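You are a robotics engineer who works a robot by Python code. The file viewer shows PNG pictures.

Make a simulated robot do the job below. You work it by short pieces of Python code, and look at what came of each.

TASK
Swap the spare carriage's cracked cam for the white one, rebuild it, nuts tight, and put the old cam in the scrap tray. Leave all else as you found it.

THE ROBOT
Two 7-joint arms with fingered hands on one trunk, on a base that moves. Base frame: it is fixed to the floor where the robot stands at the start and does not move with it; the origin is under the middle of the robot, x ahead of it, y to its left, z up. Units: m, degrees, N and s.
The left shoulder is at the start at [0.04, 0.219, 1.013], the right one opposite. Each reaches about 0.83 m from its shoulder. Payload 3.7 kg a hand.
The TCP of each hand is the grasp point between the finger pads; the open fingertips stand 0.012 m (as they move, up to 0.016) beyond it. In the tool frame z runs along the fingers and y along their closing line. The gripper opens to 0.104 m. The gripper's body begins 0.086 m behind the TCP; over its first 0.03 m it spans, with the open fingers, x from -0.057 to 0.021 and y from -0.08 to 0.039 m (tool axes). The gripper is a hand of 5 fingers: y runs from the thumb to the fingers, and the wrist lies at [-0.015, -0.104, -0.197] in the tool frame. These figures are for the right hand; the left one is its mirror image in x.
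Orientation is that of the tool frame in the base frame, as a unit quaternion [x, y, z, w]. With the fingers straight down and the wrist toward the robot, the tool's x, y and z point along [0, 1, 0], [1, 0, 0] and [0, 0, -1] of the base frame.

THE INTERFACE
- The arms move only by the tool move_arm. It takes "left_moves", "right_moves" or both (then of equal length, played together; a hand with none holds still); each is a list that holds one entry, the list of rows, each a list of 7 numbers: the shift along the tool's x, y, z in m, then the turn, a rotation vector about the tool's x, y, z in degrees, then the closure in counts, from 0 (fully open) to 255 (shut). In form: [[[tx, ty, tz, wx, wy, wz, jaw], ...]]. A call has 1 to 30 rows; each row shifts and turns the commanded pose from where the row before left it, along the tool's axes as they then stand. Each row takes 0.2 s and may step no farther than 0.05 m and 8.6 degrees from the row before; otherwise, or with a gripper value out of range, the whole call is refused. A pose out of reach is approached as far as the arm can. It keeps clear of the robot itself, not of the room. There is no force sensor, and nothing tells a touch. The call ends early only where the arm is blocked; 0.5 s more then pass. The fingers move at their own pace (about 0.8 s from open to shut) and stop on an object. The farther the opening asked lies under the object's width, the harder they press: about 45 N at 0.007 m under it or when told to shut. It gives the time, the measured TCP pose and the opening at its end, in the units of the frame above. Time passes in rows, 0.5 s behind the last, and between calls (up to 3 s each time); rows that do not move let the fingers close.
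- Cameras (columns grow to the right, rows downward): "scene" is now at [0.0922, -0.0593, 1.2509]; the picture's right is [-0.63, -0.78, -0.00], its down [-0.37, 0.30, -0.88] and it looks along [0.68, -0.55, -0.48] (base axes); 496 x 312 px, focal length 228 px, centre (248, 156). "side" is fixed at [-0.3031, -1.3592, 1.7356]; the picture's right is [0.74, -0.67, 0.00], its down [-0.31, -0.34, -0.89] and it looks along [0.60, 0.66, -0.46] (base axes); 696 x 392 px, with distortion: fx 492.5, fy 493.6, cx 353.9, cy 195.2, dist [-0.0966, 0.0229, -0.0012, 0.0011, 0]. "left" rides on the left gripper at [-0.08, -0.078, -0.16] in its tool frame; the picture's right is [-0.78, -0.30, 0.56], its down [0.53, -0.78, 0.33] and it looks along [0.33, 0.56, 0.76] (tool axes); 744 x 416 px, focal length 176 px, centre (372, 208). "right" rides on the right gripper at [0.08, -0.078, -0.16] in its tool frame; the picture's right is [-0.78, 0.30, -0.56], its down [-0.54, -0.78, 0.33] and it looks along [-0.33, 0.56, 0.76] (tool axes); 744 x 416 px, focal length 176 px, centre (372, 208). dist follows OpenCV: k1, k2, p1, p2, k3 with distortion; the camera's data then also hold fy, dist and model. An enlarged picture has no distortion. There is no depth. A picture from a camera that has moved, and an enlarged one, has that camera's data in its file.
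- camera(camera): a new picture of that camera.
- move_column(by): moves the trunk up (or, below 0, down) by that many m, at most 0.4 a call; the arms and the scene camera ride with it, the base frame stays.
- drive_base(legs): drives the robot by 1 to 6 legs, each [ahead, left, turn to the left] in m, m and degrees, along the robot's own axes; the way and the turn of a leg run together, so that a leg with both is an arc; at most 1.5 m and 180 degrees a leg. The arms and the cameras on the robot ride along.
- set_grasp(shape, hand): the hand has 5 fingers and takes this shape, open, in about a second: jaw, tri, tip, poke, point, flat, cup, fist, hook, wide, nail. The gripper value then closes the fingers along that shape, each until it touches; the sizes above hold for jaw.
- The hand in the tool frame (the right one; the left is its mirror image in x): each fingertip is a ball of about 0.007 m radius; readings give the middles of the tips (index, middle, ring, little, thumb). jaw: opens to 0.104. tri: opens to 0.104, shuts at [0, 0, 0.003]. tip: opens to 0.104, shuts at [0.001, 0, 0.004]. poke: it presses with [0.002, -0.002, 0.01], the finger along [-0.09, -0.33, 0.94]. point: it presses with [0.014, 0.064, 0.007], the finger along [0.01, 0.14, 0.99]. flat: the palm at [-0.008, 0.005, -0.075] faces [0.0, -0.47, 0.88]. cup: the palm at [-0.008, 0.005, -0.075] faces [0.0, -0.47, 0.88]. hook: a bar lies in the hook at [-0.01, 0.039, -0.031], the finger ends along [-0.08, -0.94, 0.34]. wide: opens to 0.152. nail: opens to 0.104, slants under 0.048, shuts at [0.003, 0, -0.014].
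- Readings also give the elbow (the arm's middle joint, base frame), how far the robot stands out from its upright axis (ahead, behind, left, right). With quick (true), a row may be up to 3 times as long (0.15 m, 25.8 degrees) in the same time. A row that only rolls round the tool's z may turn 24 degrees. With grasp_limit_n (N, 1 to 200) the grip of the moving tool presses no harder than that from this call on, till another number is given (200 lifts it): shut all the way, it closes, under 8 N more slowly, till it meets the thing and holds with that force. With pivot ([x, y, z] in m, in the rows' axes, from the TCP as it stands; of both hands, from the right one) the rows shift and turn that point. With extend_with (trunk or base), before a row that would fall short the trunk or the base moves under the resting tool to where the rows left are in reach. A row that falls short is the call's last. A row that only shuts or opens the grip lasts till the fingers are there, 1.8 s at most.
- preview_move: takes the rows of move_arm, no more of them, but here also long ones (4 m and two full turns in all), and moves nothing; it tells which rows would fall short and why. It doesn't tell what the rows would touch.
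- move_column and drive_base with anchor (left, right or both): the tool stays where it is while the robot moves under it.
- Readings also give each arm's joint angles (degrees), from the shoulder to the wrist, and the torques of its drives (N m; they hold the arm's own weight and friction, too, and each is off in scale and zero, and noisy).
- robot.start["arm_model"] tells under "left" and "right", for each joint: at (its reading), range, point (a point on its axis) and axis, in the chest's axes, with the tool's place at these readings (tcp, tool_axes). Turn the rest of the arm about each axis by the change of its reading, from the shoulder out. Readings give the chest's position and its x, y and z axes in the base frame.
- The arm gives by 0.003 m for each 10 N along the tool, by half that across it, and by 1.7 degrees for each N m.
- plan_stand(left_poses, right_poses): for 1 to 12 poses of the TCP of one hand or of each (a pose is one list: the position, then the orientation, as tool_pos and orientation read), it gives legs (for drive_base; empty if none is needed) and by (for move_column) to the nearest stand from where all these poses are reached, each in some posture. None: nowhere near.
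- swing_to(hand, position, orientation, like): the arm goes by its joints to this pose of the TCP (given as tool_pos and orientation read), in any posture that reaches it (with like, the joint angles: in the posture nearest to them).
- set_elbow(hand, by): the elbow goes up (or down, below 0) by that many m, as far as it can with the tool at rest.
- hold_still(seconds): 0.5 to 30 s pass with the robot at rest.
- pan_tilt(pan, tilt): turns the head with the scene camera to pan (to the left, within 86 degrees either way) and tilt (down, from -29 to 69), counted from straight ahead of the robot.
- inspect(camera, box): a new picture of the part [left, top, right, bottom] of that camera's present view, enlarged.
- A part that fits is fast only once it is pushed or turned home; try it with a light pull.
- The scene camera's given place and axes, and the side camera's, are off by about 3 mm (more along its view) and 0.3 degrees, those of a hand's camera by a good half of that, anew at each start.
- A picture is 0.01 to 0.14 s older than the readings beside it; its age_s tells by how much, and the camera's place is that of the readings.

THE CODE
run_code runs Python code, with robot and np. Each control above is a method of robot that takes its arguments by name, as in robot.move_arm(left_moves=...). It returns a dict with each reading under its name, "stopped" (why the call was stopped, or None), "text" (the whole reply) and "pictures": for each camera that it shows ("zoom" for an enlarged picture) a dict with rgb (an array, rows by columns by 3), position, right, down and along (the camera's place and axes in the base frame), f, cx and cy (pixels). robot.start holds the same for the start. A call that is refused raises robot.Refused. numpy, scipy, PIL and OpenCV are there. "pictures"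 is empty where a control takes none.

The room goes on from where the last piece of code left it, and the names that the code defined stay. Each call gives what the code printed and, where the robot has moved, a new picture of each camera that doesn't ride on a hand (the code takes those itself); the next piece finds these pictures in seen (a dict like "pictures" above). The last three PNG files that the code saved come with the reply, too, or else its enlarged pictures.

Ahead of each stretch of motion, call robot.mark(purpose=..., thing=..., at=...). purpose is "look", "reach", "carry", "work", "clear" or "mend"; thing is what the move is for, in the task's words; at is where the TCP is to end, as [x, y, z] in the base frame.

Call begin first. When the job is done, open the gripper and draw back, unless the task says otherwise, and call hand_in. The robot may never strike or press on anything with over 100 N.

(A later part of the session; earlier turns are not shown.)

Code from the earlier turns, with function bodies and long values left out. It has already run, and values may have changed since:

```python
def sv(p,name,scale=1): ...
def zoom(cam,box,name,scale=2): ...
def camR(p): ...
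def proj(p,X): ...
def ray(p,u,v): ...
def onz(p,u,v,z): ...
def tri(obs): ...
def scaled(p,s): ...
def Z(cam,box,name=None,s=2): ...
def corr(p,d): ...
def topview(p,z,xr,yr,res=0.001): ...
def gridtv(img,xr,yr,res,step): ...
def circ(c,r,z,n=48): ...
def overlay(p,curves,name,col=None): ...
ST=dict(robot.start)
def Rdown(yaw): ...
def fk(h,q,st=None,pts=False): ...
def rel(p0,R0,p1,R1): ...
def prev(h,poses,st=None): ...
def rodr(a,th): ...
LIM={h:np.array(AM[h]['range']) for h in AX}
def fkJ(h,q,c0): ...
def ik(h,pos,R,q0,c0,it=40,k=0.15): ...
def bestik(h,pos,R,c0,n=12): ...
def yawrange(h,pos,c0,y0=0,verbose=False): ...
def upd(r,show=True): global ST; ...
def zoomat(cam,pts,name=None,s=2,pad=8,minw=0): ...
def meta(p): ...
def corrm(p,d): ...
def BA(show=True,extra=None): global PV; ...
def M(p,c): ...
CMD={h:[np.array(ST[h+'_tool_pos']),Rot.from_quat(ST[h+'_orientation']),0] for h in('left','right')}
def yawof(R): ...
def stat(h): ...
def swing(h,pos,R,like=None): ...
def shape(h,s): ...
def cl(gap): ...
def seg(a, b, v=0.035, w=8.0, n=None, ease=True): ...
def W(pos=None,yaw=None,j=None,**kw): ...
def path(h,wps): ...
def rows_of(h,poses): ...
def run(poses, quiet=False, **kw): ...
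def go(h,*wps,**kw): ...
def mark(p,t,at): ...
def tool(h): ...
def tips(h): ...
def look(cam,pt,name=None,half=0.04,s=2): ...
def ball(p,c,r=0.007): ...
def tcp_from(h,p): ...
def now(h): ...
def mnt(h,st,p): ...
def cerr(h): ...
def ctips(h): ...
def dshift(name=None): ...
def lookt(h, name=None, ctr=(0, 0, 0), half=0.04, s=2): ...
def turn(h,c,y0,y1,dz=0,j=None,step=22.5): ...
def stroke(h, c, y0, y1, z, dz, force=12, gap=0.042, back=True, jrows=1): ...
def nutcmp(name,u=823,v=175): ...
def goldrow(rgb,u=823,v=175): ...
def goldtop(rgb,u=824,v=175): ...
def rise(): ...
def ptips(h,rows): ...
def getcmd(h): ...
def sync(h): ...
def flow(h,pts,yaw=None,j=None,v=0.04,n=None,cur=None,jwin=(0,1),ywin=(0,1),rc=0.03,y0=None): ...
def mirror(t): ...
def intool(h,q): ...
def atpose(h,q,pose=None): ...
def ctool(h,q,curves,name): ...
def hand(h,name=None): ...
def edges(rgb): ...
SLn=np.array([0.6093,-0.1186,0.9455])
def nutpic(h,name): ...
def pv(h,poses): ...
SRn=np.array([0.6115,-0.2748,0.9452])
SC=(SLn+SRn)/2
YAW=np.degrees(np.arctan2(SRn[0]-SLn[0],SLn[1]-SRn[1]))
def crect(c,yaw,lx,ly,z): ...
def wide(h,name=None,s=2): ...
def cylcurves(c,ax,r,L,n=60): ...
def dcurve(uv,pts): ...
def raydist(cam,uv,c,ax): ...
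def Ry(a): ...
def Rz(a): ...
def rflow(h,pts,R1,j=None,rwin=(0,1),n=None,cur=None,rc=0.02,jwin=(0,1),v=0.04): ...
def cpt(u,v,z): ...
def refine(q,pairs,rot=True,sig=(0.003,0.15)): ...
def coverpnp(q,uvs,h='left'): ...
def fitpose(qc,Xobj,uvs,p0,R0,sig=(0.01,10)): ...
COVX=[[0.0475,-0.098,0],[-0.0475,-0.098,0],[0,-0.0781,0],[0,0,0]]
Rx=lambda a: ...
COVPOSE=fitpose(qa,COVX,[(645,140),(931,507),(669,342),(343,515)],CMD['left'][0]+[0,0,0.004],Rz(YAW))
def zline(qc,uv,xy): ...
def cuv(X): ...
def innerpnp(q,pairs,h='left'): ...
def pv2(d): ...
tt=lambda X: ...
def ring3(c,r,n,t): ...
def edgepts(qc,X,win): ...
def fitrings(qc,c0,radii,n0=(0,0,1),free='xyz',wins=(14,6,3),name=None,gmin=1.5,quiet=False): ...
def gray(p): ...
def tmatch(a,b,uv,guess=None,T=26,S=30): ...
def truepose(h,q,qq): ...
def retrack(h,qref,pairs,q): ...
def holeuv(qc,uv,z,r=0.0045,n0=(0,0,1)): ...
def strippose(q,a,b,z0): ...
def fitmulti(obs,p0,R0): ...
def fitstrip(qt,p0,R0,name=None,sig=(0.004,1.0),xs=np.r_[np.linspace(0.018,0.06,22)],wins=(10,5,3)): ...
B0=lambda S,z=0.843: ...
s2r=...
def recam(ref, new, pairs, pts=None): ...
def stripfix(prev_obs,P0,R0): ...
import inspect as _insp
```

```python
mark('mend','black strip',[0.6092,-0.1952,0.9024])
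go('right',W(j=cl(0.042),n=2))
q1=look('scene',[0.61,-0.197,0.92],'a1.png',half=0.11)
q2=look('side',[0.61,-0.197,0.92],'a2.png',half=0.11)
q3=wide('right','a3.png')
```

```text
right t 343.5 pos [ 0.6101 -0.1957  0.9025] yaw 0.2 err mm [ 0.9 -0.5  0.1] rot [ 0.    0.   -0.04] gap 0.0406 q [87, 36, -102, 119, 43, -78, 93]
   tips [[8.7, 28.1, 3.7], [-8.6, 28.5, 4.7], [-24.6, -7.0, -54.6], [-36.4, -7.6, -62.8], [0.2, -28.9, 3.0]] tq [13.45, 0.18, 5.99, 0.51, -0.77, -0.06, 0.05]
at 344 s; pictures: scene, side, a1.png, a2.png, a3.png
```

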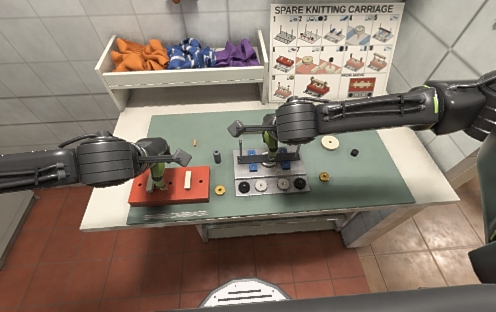

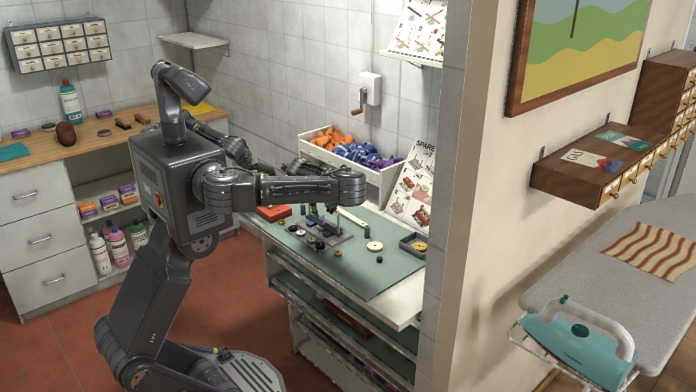

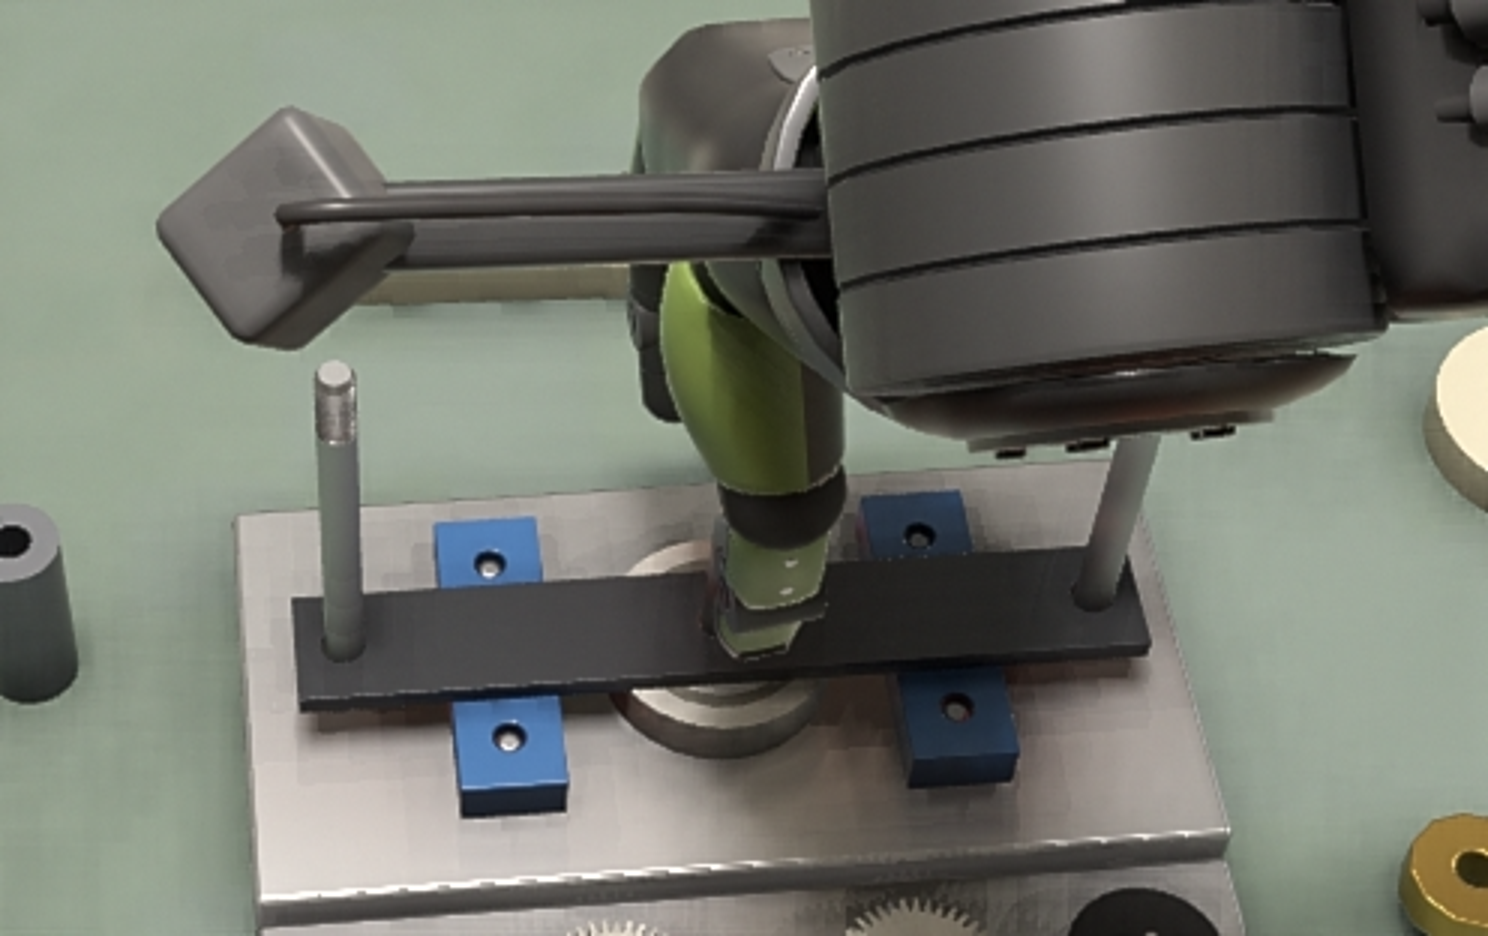

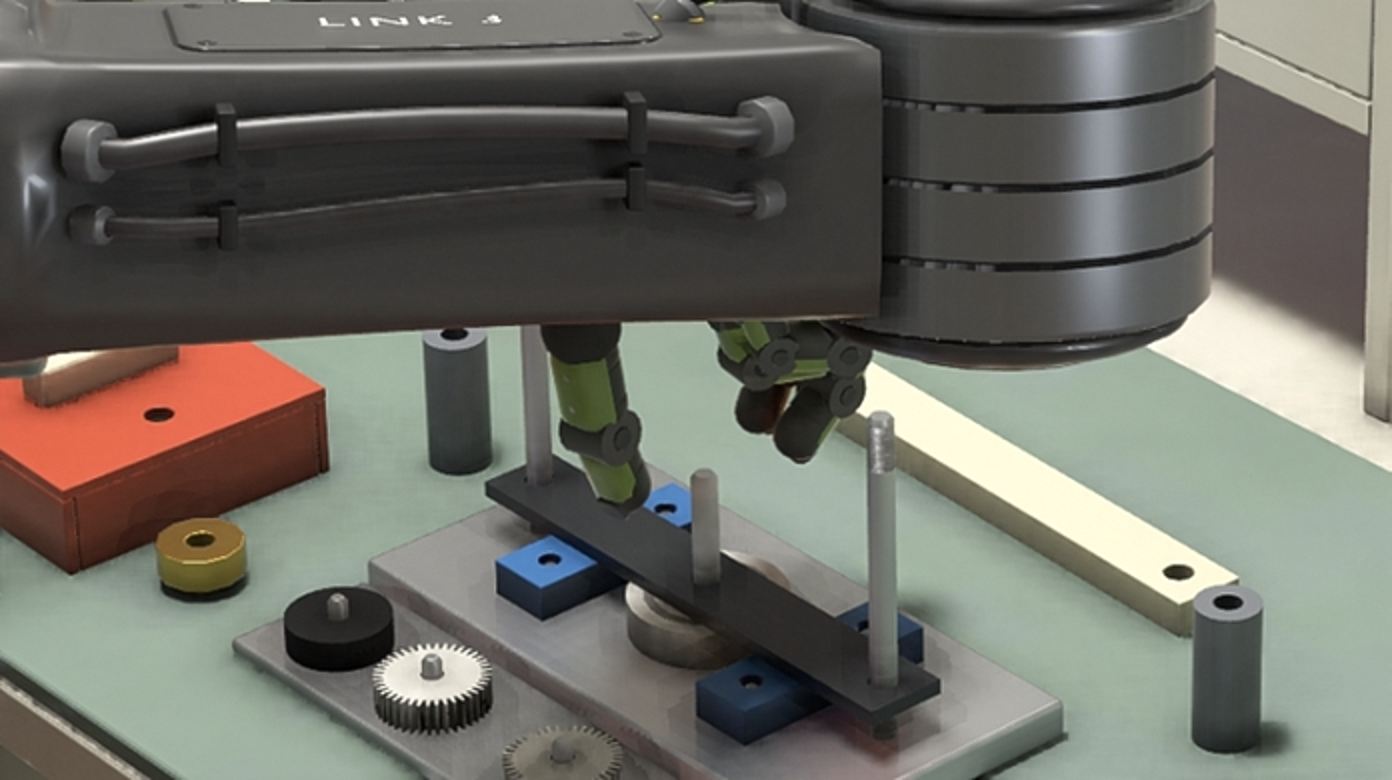

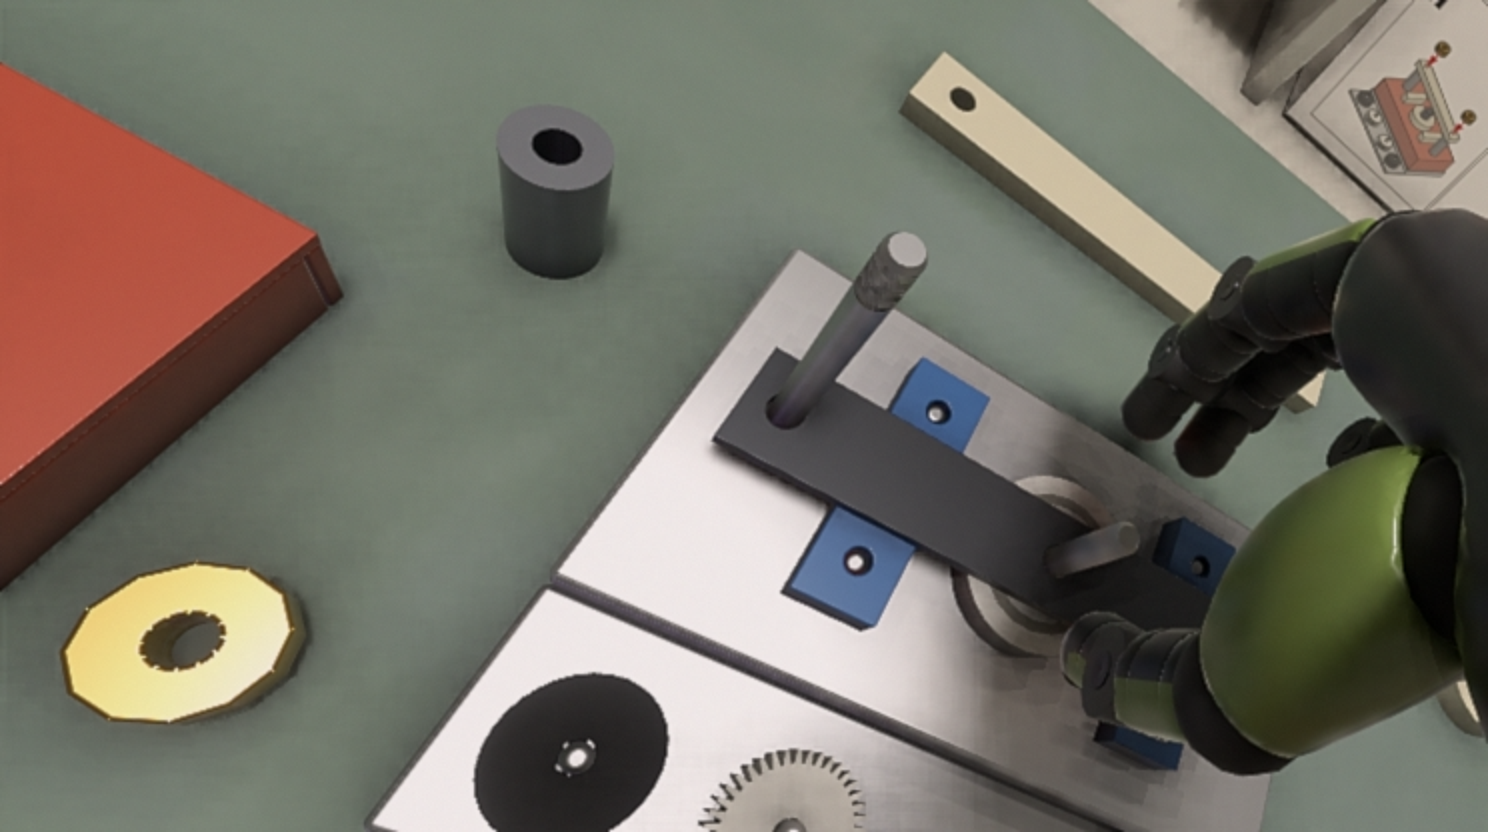

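```python
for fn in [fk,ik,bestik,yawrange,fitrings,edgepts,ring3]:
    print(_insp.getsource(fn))
q2=look('side',[0.61,-0.197,0.93],None,half=0.07)
qq=dict(s2r); qq['rgb']=q2['rgb']
q2b=look('side',[0.61,-0.197,0.87],None,half=0.08)
overlay(q2b,[crect(SC,YAW,0.026,0.176,0.860),crect(SC,YAW,0.026,0.176,0.856),np.array([SRn]),np.array([SLn])],'a2.png')
ql=wide('left')
qa=atpose('left',ql)
overlay(qa,[crect(COVPOSE[0],-0.2,0.095,0.196,0.8602),circ(COVPOSE[0],0.0045),circ(COVPOSE[0]+[0,-0.0781,0],0.0045)],'a3.png')
```

```text
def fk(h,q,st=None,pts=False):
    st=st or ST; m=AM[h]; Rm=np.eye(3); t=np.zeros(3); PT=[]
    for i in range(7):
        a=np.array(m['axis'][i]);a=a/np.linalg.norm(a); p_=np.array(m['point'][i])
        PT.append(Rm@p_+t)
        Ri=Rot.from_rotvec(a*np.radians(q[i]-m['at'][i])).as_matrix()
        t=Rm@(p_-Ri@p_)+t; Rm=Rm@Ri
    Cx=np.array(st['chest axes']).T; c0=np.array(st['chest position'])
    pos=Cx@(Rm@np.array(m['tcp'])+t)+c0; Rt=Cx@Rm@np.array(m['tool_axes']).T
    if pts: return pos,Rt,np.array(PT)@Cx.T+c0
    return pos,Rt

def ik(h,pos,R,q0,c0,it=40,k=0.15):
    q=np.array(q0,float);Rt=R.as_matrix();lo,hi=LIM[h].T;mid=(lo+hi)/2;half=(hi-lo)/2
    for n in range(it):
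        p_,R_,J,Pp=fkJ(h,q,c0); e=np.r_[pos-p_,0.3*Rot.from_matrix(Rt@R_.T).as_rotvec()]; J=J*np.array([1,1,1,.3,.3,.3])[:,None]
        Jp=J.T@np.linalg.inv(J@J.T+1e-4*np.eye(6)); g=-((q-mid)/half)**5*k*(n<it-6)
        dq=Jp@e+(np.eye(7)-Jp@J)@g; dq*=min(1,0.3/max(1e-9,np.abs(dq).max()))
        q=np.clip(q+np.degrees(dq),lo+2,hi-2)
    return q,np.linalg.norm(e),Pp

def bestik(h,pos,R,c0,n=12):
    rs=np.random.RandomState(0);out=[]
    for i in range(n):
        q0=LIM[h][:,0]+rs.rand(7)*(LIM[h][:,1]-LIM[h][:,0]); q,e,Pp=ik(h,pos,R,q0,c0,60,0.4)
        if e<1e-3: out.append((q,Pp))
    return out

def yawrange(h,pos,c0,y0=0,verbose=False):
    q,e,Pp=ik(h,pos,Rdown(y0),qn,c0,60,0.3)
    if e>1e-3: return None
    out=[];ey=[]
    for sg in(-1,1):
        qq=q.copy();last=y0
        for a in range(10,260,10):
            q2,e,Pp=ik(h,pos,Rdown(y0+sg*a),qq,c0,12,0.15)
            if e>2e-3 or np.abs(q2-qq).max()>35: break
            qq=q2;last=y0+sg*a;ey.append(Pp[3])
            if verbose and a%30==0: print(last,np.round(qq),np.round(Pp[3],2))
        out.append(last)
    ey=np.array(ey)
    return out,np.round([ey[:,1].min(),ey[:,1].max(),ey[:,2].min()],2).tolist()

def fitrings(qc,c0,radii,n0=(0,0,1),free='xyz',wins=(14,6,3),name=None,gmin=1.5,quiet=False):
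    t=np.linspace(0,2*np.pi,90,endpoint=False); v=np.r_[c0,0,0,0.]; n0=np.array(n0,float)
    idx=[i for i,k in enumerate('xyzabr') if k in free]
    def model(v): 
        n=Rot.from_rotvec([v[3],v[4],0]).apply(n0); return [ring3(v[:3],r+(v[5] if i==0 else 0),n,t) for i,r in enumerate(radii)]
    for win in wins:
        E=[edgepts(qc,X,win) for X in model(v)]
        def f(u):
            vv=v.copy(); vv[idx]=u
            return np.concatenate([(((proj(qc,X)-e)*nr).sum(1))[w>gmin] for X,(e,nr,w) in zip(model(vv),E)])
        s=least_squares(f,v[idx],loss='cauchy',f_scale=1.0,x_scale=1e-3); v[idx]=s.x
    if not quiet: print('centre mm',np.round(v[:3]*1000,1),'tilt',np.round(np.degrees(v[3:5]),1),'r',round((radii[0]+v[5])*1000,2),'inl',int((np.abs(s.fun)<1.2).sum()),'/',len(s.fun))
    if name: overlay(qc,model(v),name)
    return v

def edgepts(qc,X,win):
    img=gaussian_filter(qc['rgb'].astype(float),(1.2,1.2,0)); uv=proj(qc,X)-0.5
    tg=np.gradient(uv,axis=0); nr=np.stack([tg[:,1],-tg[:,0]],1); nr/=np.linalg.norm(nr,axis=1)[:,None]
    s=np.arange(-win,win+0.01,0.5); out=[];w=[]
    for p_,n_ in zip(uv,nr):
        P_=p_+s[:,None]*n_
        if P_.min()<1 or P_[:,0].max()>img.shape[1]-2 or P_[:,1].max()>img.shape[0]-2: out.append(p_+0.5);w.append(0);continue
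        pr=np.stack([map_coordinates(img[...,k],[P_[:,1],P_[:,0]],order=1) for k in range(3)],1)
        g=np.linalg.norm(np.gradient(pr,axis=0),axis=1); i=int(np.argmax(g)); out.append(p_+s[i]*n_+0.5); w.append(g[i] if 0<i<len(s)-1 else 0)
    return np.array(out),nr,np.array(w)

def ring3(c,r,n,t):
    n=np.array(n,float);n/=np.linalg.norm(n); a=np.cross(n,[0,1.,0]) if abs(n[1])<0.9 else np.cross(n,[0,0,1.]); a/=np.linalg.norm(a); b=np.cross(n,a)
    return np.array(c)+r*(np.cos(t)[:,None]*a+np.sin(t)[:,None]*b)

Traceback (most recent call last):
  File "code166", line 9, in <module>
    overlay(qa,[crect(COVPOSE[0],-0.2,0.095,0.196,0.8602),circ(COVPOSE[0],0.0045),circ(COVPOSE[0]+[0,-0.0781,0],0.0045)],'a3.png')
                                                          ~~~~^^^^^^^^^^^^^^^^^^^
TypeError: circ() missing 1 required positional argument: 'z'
at 344 s; pictures: a2.png
```

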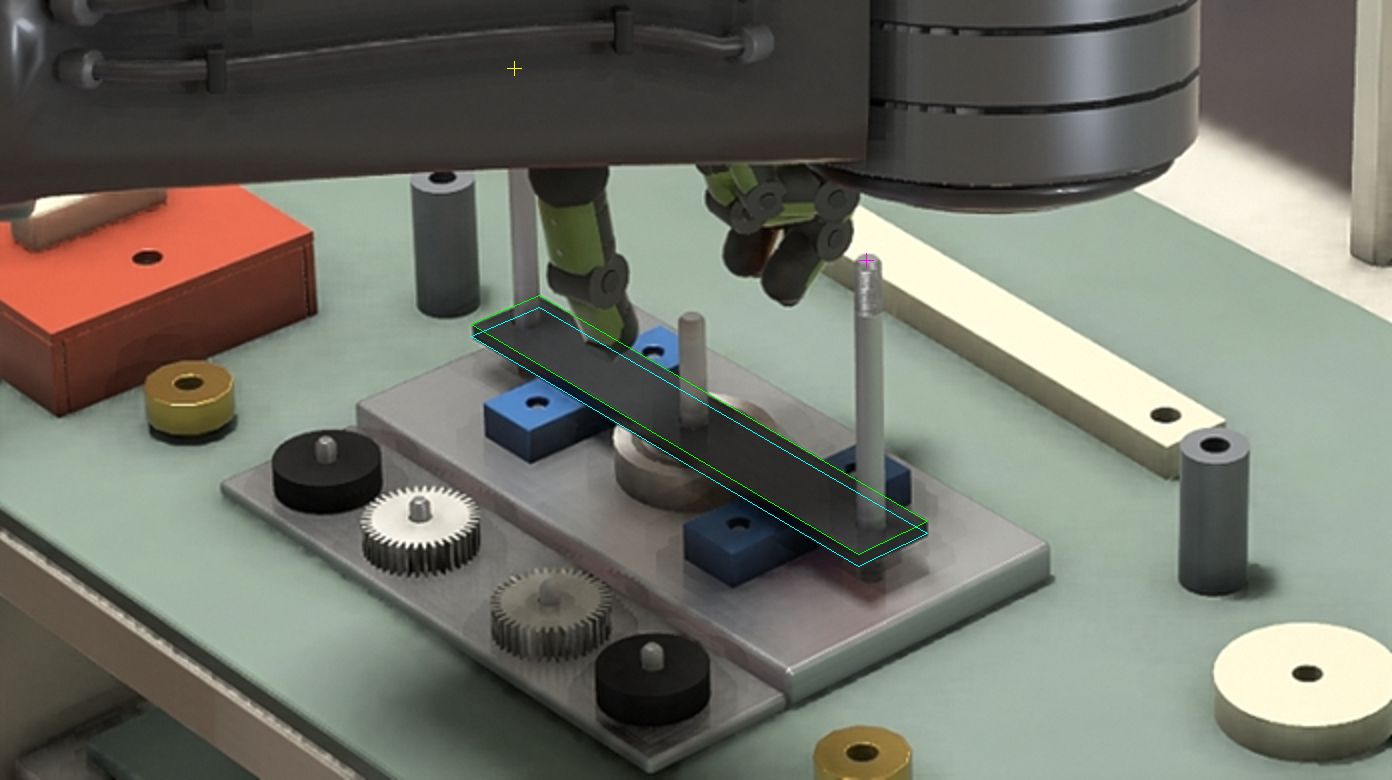

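```python
c0=np.array(ST['chest position']); print(c0, LIM)
qR=np.array(ST['right_joint angles']); qL=np.array(ST['left_joint angles']); print(qR,qL)
def track(h,poses,q0):
    q=np.array(q0,float); out=[]
    for p_ in poses:
        q,e,Pp=ik(h,p_[0],p_[1],q,c0,12,0.15); out.append((q.copy(),e,Pp))
    return out
def Rhor(h,roll,az=0,el=90):
    # fingers toward the other hand; roll 0: thumb toward the robot
    s=1 if h=='right' else -1
    return Rz(az)*Rx(s*el)*Rdown(roll)
for H in [(0.60,-0.11,1.03),(0.60,-0.2,1.03),(0.58,0.0,1.0)]:
  H=np.array(H)
  for h,q0 in [('right',qR),('left',qL)]:
    line=[]
    for roll in [-120,-90,-60,-45,-30,0,30,45,60,90,120]:
        ps=seg([H+[0,-0.2 if h=='right' else 0.2,0],Rdown(0),0],[H,Rhor(h,roll),0],w=6)
        ps=seg(CMD[h],ps[0])+ps
        o=track(h,ps,q0); q,e,Pp=o[-1]; lo,hi=LIM[h].T
        line.append((roll,round(max(x[1] for x in o)*1000),int(np.minimum(q-lo,hi-q).min()),round(float(Pp[3][2]),2)))
    print(H,h,line)
```

```text
[ 0.1502 -0.1074  1.1774] {'left': array([[ -66.,  170.],
       [ -23.,  147.],
       [-147.,  147.],
       [   2.,  144.],
       [-164.,  164.],
       [-115.,  115.],
       [-172.,  172.]]), 'right': array([[ -66.,  170.],
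       [ -23.,  147.],
       [-147.,  147.],
       [   2.,  144.],
       [-164.,  164.],
       [-115.,  115.],
       [-172.,  172.]])}
[  87.4   35.7 -102.5  119.3   43.2  -78.    92.6] [ 78.6  56.1 -95.2 136.   37.7 -80.   86.2]
[ 0.6  -0.11  1.03] right [(-120, 0, 26, 1.11), (-90, 0, 34, 1.11), (-60, 0, 26, 1.08), (-45, 0, 23, 1.05), (-30, 0, 22, 1.02), (0, 0, 25, 0.98), (30, 0, 36, 0.97), (45, 0, 42, 0.97), (60, 0, 50, 0.96), (90, 0, 50, 0.96), (120, 0, 31, 0.98)]
[ 0.6  -0.11  1.03] left [(-120, 0, 32, 0.98), (-90, 0, 51, 0.96), (-60, 0, 50, 0.96), (-45, 0, 42, 0.96), (-30, 0, 36, 0.96), (0, 0, 25, 0.97), (30, 0, 22, 1.01), (45, 0, 23, 1.04), (60, 0, 26, 1.07), (90, 0, 33, 1.11), (120, 0, 25, 1.11)]
[ 0.6  -0.2   1.03] right [(-120, 0, 28, 1.12), (-90, 0, 39, 1.11), (-60, 0, 28, 1.11), (-45, 0, 25, 1.11), (-30, 0, 23, 1.1), (0, 0, 27, 1.0), (30, 0, 37, 0.89), (45, 0, 36, 0.88), (60, 0, 30, 0.88), (90, 0, 24, 0.89), (120, 0, 8, 0.92)]
[ 0.6  -0.2   1.03] left [(-120, 0, 33, 0.96), (-90, 0, 37, 0.93), (-60, 0, 42, 0.92), (-45, 0, 44, 0.92), (-30, 0, 40, 0.92), (0, 0, 29, 0.92), (30, 0, 26, 0.95), (45, 0, 27, 0.97), (60, 0, 27, 1.01), (90, 0, 20, 1.1), (120, 0, 18, 1.1)]
[0.58 0.   1.  ] right [(-120, 0, 18, 1.09), (-90, 0, 17, 1.06), (-60, 0, 29, 0.96), (-45, 0, 26, 0.94), (-30, 0, 25, 0.92), (0, 0, 30, 0.91), (30, 0, 41, 0.9), (45, 0, 41, 0.9), (60, 0, 38, 0.9), (90, 0, 33, 0.91), (120, 0, 30, 0.94)]
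[0.58 0.   1.  ] left [(-120, 1, 19, 1.01), (-90, 7, 21, 0.88), (-60, 0, 30, 0.87), (-45, 0, 35, 0.87), (-30, 0, 38, 0.88), (0, 0, 27, 0.97), (30, 0, 22, 1.09), (45, 0, 23, 1.1), (60, 0, 26, 1.1), (90, 0, 36, 1.1), (120, 0, 29, 1.1)]
at 344 s; pictures: none, as the robot has not moved
```

```python
def test(H,r1,r2,sep=0.0045):
    H=np.array(H); d={}
    for h,r,s in [('right',r1,-1),('left',r2,1)]:
        a=[CMD[h][0]+[0,0,0.12],CMD[h][1],cl(0.052)]
        b=[H+[0,s*0.2,0.0],Rdown(0),cl(0.052)]
        c=[H+[0,s*0.06,0],Rhor(h,r),cl(0.052 if h=='right' else 0.075)]
        e=[H+[0,s*sep,0],Rhor(h,r),c[2]]
        f_=[e[0],e[1],cl(0.05)]
        d[h]=[a]+seg(a,b,n=2)+seg(b,c,n=8)+seg(c,e,n=6)+[f_]
    t=robot.preview_move(**{h+'_moves':[rows_of(h,p)] for h,p in d.items()})['text']; print(H,r1,r2,t[:700]); 
test((0.60,-0.11,1.03),-90,0)
test((0.60,-0.11,1.03),0,90)
test((0.60,-0.11,1.03),45,45)
```

```text
[ 0.6  -0.11  1.03] -90 0 every row is in reach
left fingertips at the last pose, as now bent (base frame): [[0.637, -0.11, 1.03], [0.596, -0.059, 1.021], [0.592, -0.051, 1.005], [0.592, -0.044, 0.993], [0.562, -0.109, 1.03]]
right fingertips at the last pose, as now bent (base frame): [[0.609, -0.111, 1.002], [0.591, -0.111, 1.002], [0.575, -0.17, 1.037], [0.564, -0.178, 1.038], [0.6, -0.112, 1.059]]
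[ 0.6  -0.11  1.03] 0 90 every row is in reach
left fingertips at the last pose, as now bent (base frame): [[0.6, -0.109, 0.993], [0.591, -0.058, 1.034], [0.575, -0.05, 1.038], [0.563, -0.043, 1.038], [0.6, -0.108, 1.068]]
right fingertips at the last pose, as now bent (base frame): [[0.628, -0.111, 1.039], [0.628, -0.111, 1.021], [0.593, -0.17, 1.005], [0.592, -0.178, 0.994], [0.571, -0.112, 1.03]]
[ 0.6  -0.11  1.03] 45 45 every row is in reach
left fingertips at the last pose, as now bent (base frame): [[0.626, -0.109, 1.004], [0.591, -0.058, 1.026], [0.577, -0.05, 1.018], [0.568, -0.043, 1.009], [0.573, -0.108, 1.057]]
right fingertips at the last pose, as now bent (base frame): [[0.614, -0.111, 1.056], [0.626, -0.111, 1.044], [0.613, -0.17, 1.008], [0.62, -0.178, 0.999], [0.58, -0.112, 1.01]]
at 344 s; pictures: scene, side
```

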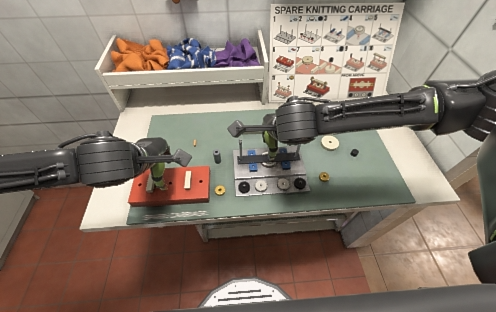

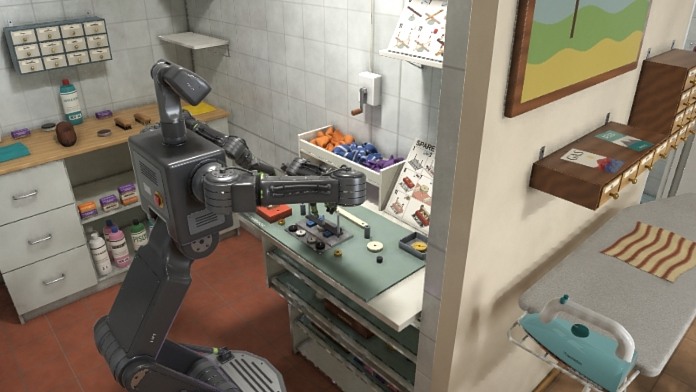

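```python
mark('clear','black strip',[0.668,-0.45,0.93])
ps=flow('right',[[0.6092,-0.1952,0.985],[0.64,-0.33,0.985],[0.668,-0.45,0.93]],yaw=0,j=cl(0.075),jwin=(0.4,1))
if pv('right',ps): run({'right':ps})
mark('reach','red cover',[0.5465,0.0665,0.855])
shape('left','tri'); sync('left'); stat('left')
ql=wide('left')
qa=atpose('left',ql)
overlay(qa,[crect(COVPOSE[0],-0.2,0.095,0.196,0.8602),circ(COVPOSE[0][:2],0.0045,0.8602),circ(COVPOSE[0][:2]+[0,-0.0781],0.0045,0.8602)],'a3.png')
q1=look('scene',[0.5465,0.0665,0.87],None,half=0.11)
overlay(q1,[crect(COVPOSE[0],-0.2,0.095,0.196,0.8602)]+ctips('left'),'a1.png') if False else sv(q1,'a1.png')
```

```text
right t 346.9 pos [ 0.6682 -0.4493  0.9292] yaw -0.2 err mm [ 0.2  0.7 -0.8] rot [ 0.16  0.16 -0.16] gap 0.0765 q [91, 70, -100, 106, 61, -53, 47]
   tips [[8.9, 44.7, 3.4], [-8.8, 43.5, 3.9], [-24.6, -7.0, -54.6], [-36.7, -8.3, -61.8], [0.0, -44.8, 3.1]] tq [11.46, -0.46, 6.88, 0.18, -0.49, 0.42, 0.07]
left cmd [0.5465 0.0666 0.9048] diff mm [ 0.    0.07 -0.19] rot [ 0.   -0.02 -0.02] rms 0.23
  tips [[-9.1, 59.1, 2.9], [8.9, 53.9, 4.8], [24.9, -8.0, -55.2], [36.9, -8.1, -62.3], [-0.1, -58.9, 1.9]]
left t 347.8 pos [0.5478 0.0639 0.906 ] yaw 0.3 err mm [ 1.3 -2.7  1.2] rot [-0.08  0.11  0.35] gap 0.1025 q [79, 56, -95, 136, 38, -80, 86]
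   tips [[-9.1, 59.1, 2.5], [8.9, 54.0, 5.3], [25.5, -8.3, -53.9], [36.7, -8.6, -62.0], [0.0, -58.9, 2.7]] tq [10.27, 0.43, 5.74, 0.48, -0.85, 0.13, 0.09]
at 348 s; pictures: scene, side, a3.png, a1.png
```

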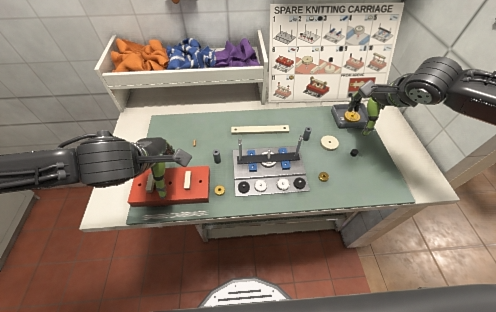

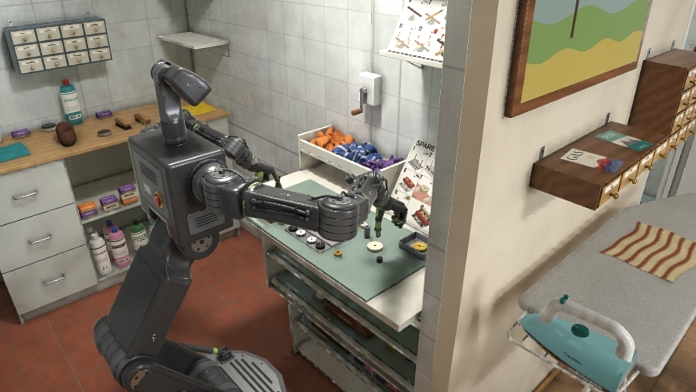

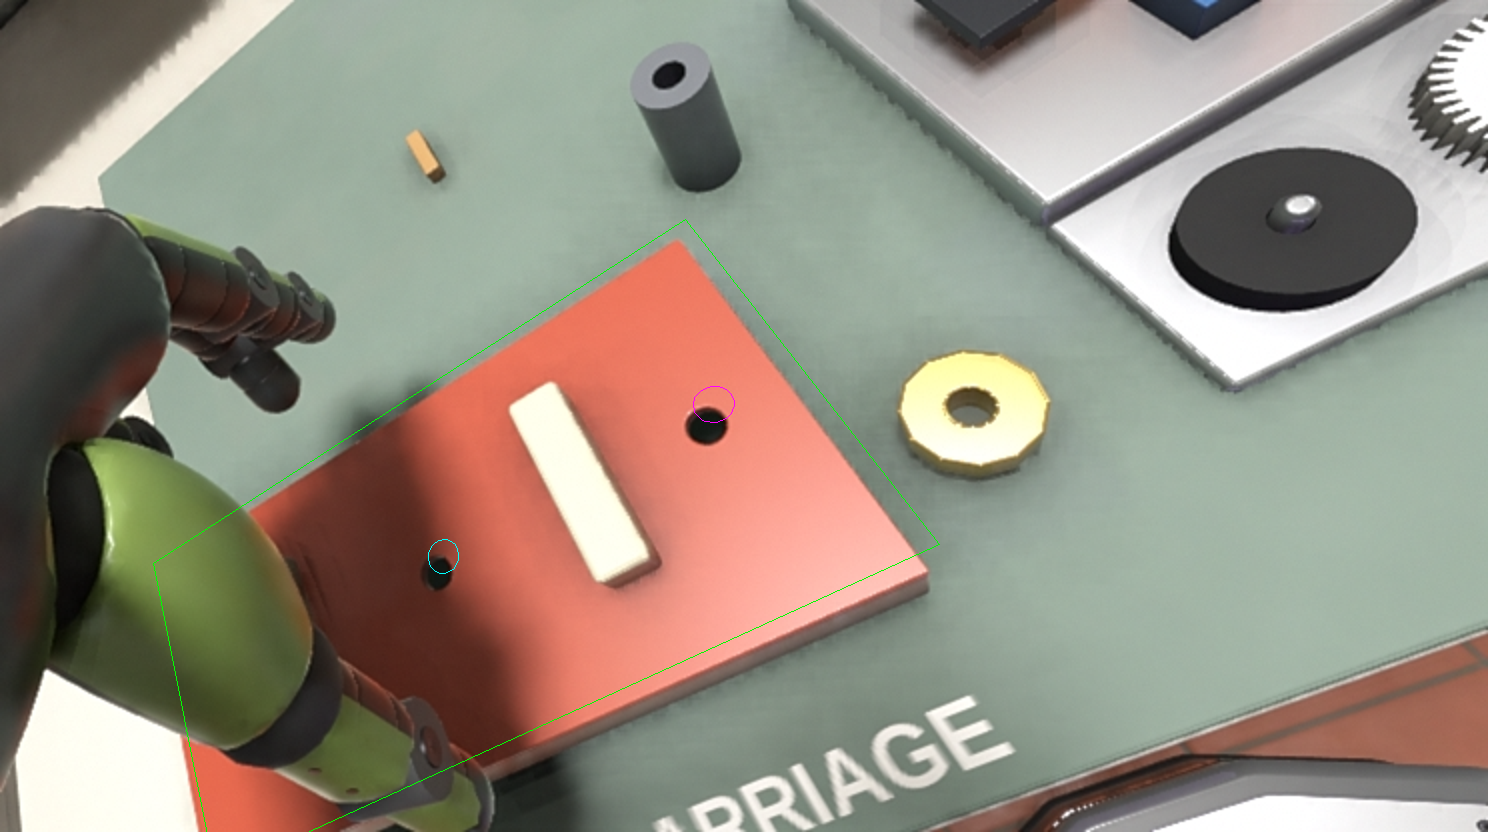

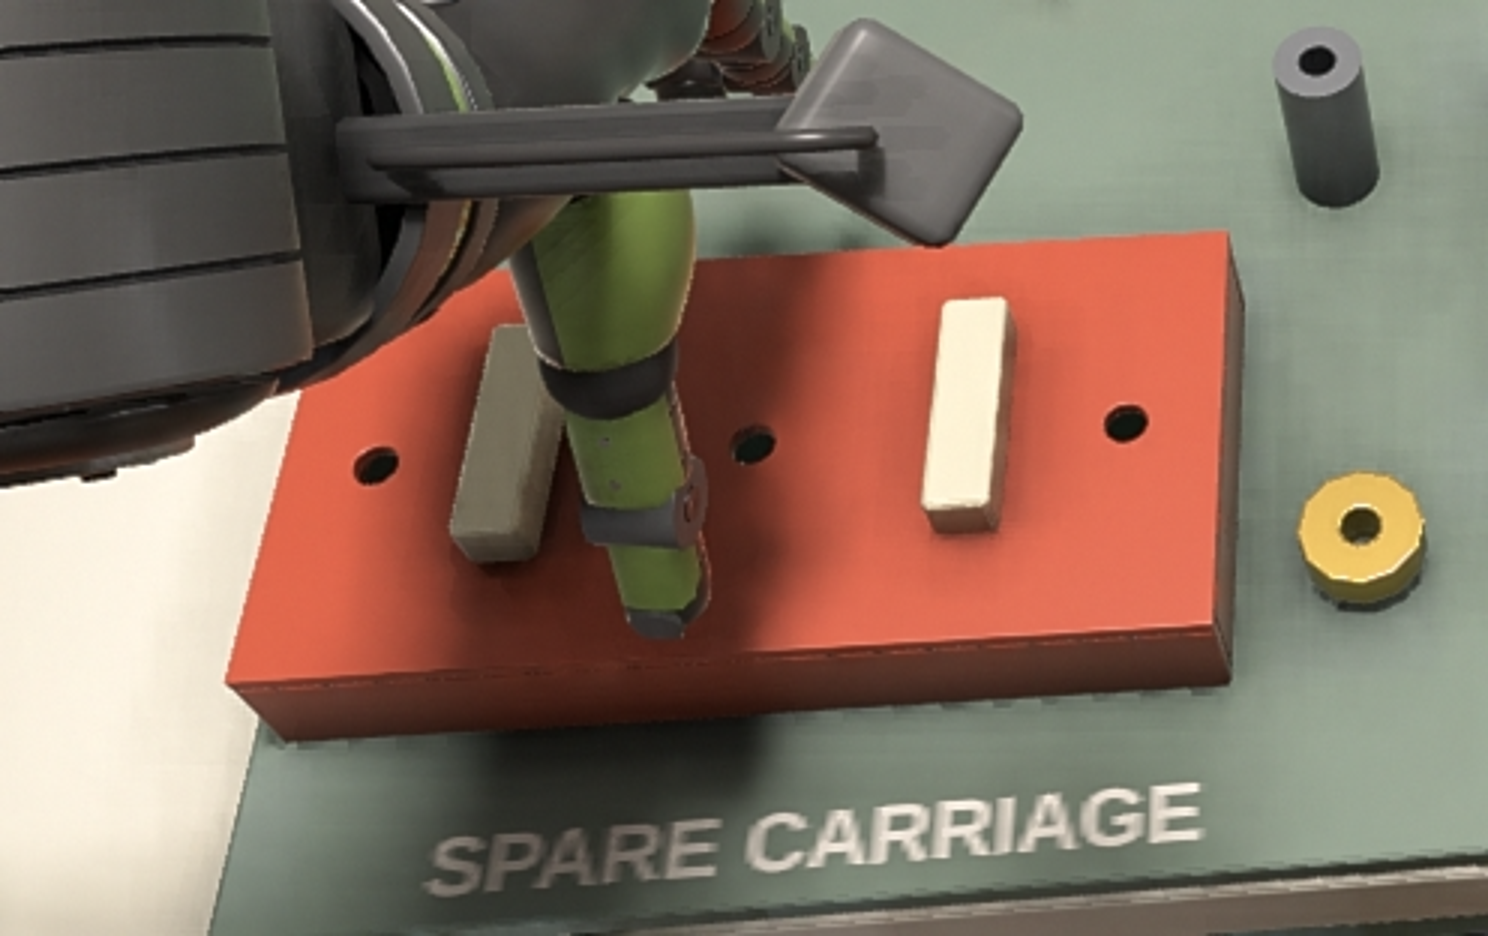

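```python
p,R=fitpose(qa,COVX,[(679,240),(928,572),(706.5,425.5),(437,573)],COVPOSE[0],Rz(-0.2),sig=(0.01,0.5))
print('cover - cmd',np.round((p-CMD['left'][0])*1000,1),R.as_rotvec(degrees=True).round(2))
X=[[0.0475,-0.098,0],[-0.0475,-0.098,0],[0,-0.0781,0],[0,0,0],[0,0.0781,0],[-0.0475,0.098,0]]
p2,R2=fitpose(q1,X,[(1227,232),(1214,624),(1126,423),(753,444),(376,466),(227,684)],COVPOSE[0],Rz(-0.2),sig=(0.01,0.5))
print(dshift.__doc__)
```

```text
fit pos [0.5439 0.0707 0.8589] d mm [-2.5  4.2 -1.3] rot [ 0.   -0.05 -0.36] res [ 0.4 -0.4  0.  -1.  -0.1  1.2 -0.3  0.4]
cover - cmd [ -2.6   4.1 -45.9] [ 0.   -0.05 -0.56]
fit pos [0.5473 0.0671 0.86  ] d mm [ 0.8  0.6 -0.2] rot [ 0.25 -0.47  0.22] res [ 0.5 -0.7 -1.  -0.9  0.3  0.6  0.7  1.1  0.6  0.8 -1.1 -0.8]
None
at 348 s; pictures: none, as the robot has not moved
```

```python
go('left',W([0.5465,0.0692,0.875],yaw=-0.4,n=2))
ql=wide('left'); qa=atpose('left',ql)
pe=CMD['left'][0]+[-0.0026,0,0]; pe[2]=0.859
overlay(qa,[crect(pe,-0.4,0.095,0.196,0.859),circ(pe[:2],0.0045,0.859),circ(pe[:2]+[0,-0.0781],0.0045,0.859)],'a3.png')
```

```text
left t 348.9 pos [0.5474 0.0657 0.8752] yaw -0.3 err mm [ 0.9 -3.5  0.2] rot [-0.08  0.08  0.08] gap 0.1039 q [74, 56, -97, 134, 32, -77, 87]
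   tips [[-9.1, 59.1, 2.5], [9.4, 59.1, 4.3], [25.5, -8.3, -53.9], [36.7, -8.6, -62.0], [0.0, -58.9, 2.7]] tq [10.13, 1.42, 5.17, 1.09, -0.84, 0.15, 0.03]
at 349 s; pictures: scene, side, a3.png
```

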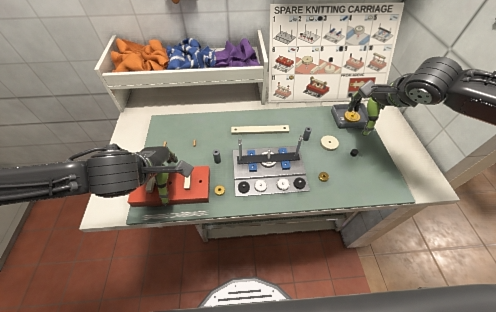

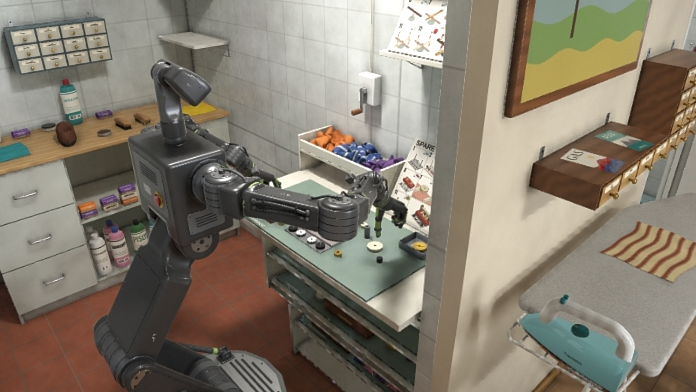

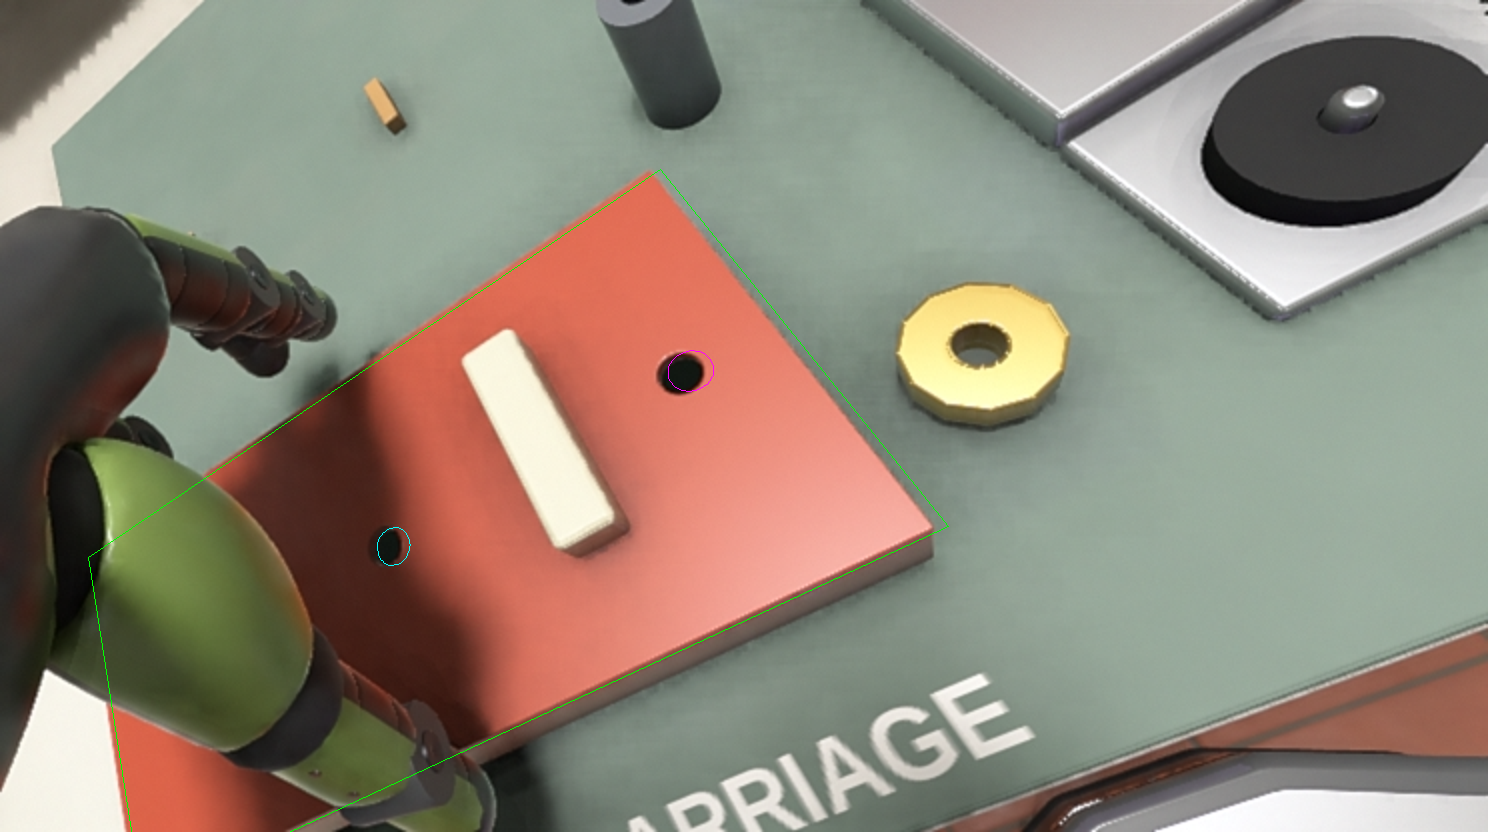

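```python
p,R=fitpose(qa,COVX,[(651,171),(932,526),(681,373),(388,546)],pe,Rz(-0.4),sig=(0.01,0.5))
print('cover - cmd',np.round((p-CMD['left'][0])*1000,1),R.as_rotvec(degrees=True).round(2))
go('left',W([0.5457,0.0703,0.8535],yaw=-0.4,n=2))
ql=wide('left','a3.png'); qa=atpose('left',ql)
q1=look('scene',[0.5465,0.0665,0.87],'a1.png',half=0.08)
```

```text
fit pos [0.5454 0.0711 0.8582] d mm [ 1.5  1.9 -0.8] rot [-0.22 -0.14  0.01] res [ 0.2  0.3  0.2 -0.5  0.1  0.6 -0.6 -0.2]
cover - cmd [ -1.1   1.9 -16.8] [-0.22 -0.14 -0.39]
left t 350.3 pos [0.5452 0.0686 0.8553] yaw -0.3 err mm [-0.5 -1.7  1.8] rot [-0.08  0.08  0.08] gap 0.1039 q [71, 56, -98, 132, 28, -75, 87]
   tips [[-9.1, 59.1, 2.5], [9.4, 59.1, 4.3], [25.5, -8.3, -53.9], [36.7, -8.6, -62.0], [0.0, -58.9, 2.7]] tq [10.82, 1.15, 5.45, 1.07, -0.66, 0.15, -0.02]
at 350 s; pictures: scene, side, a3.png, a1.png
```

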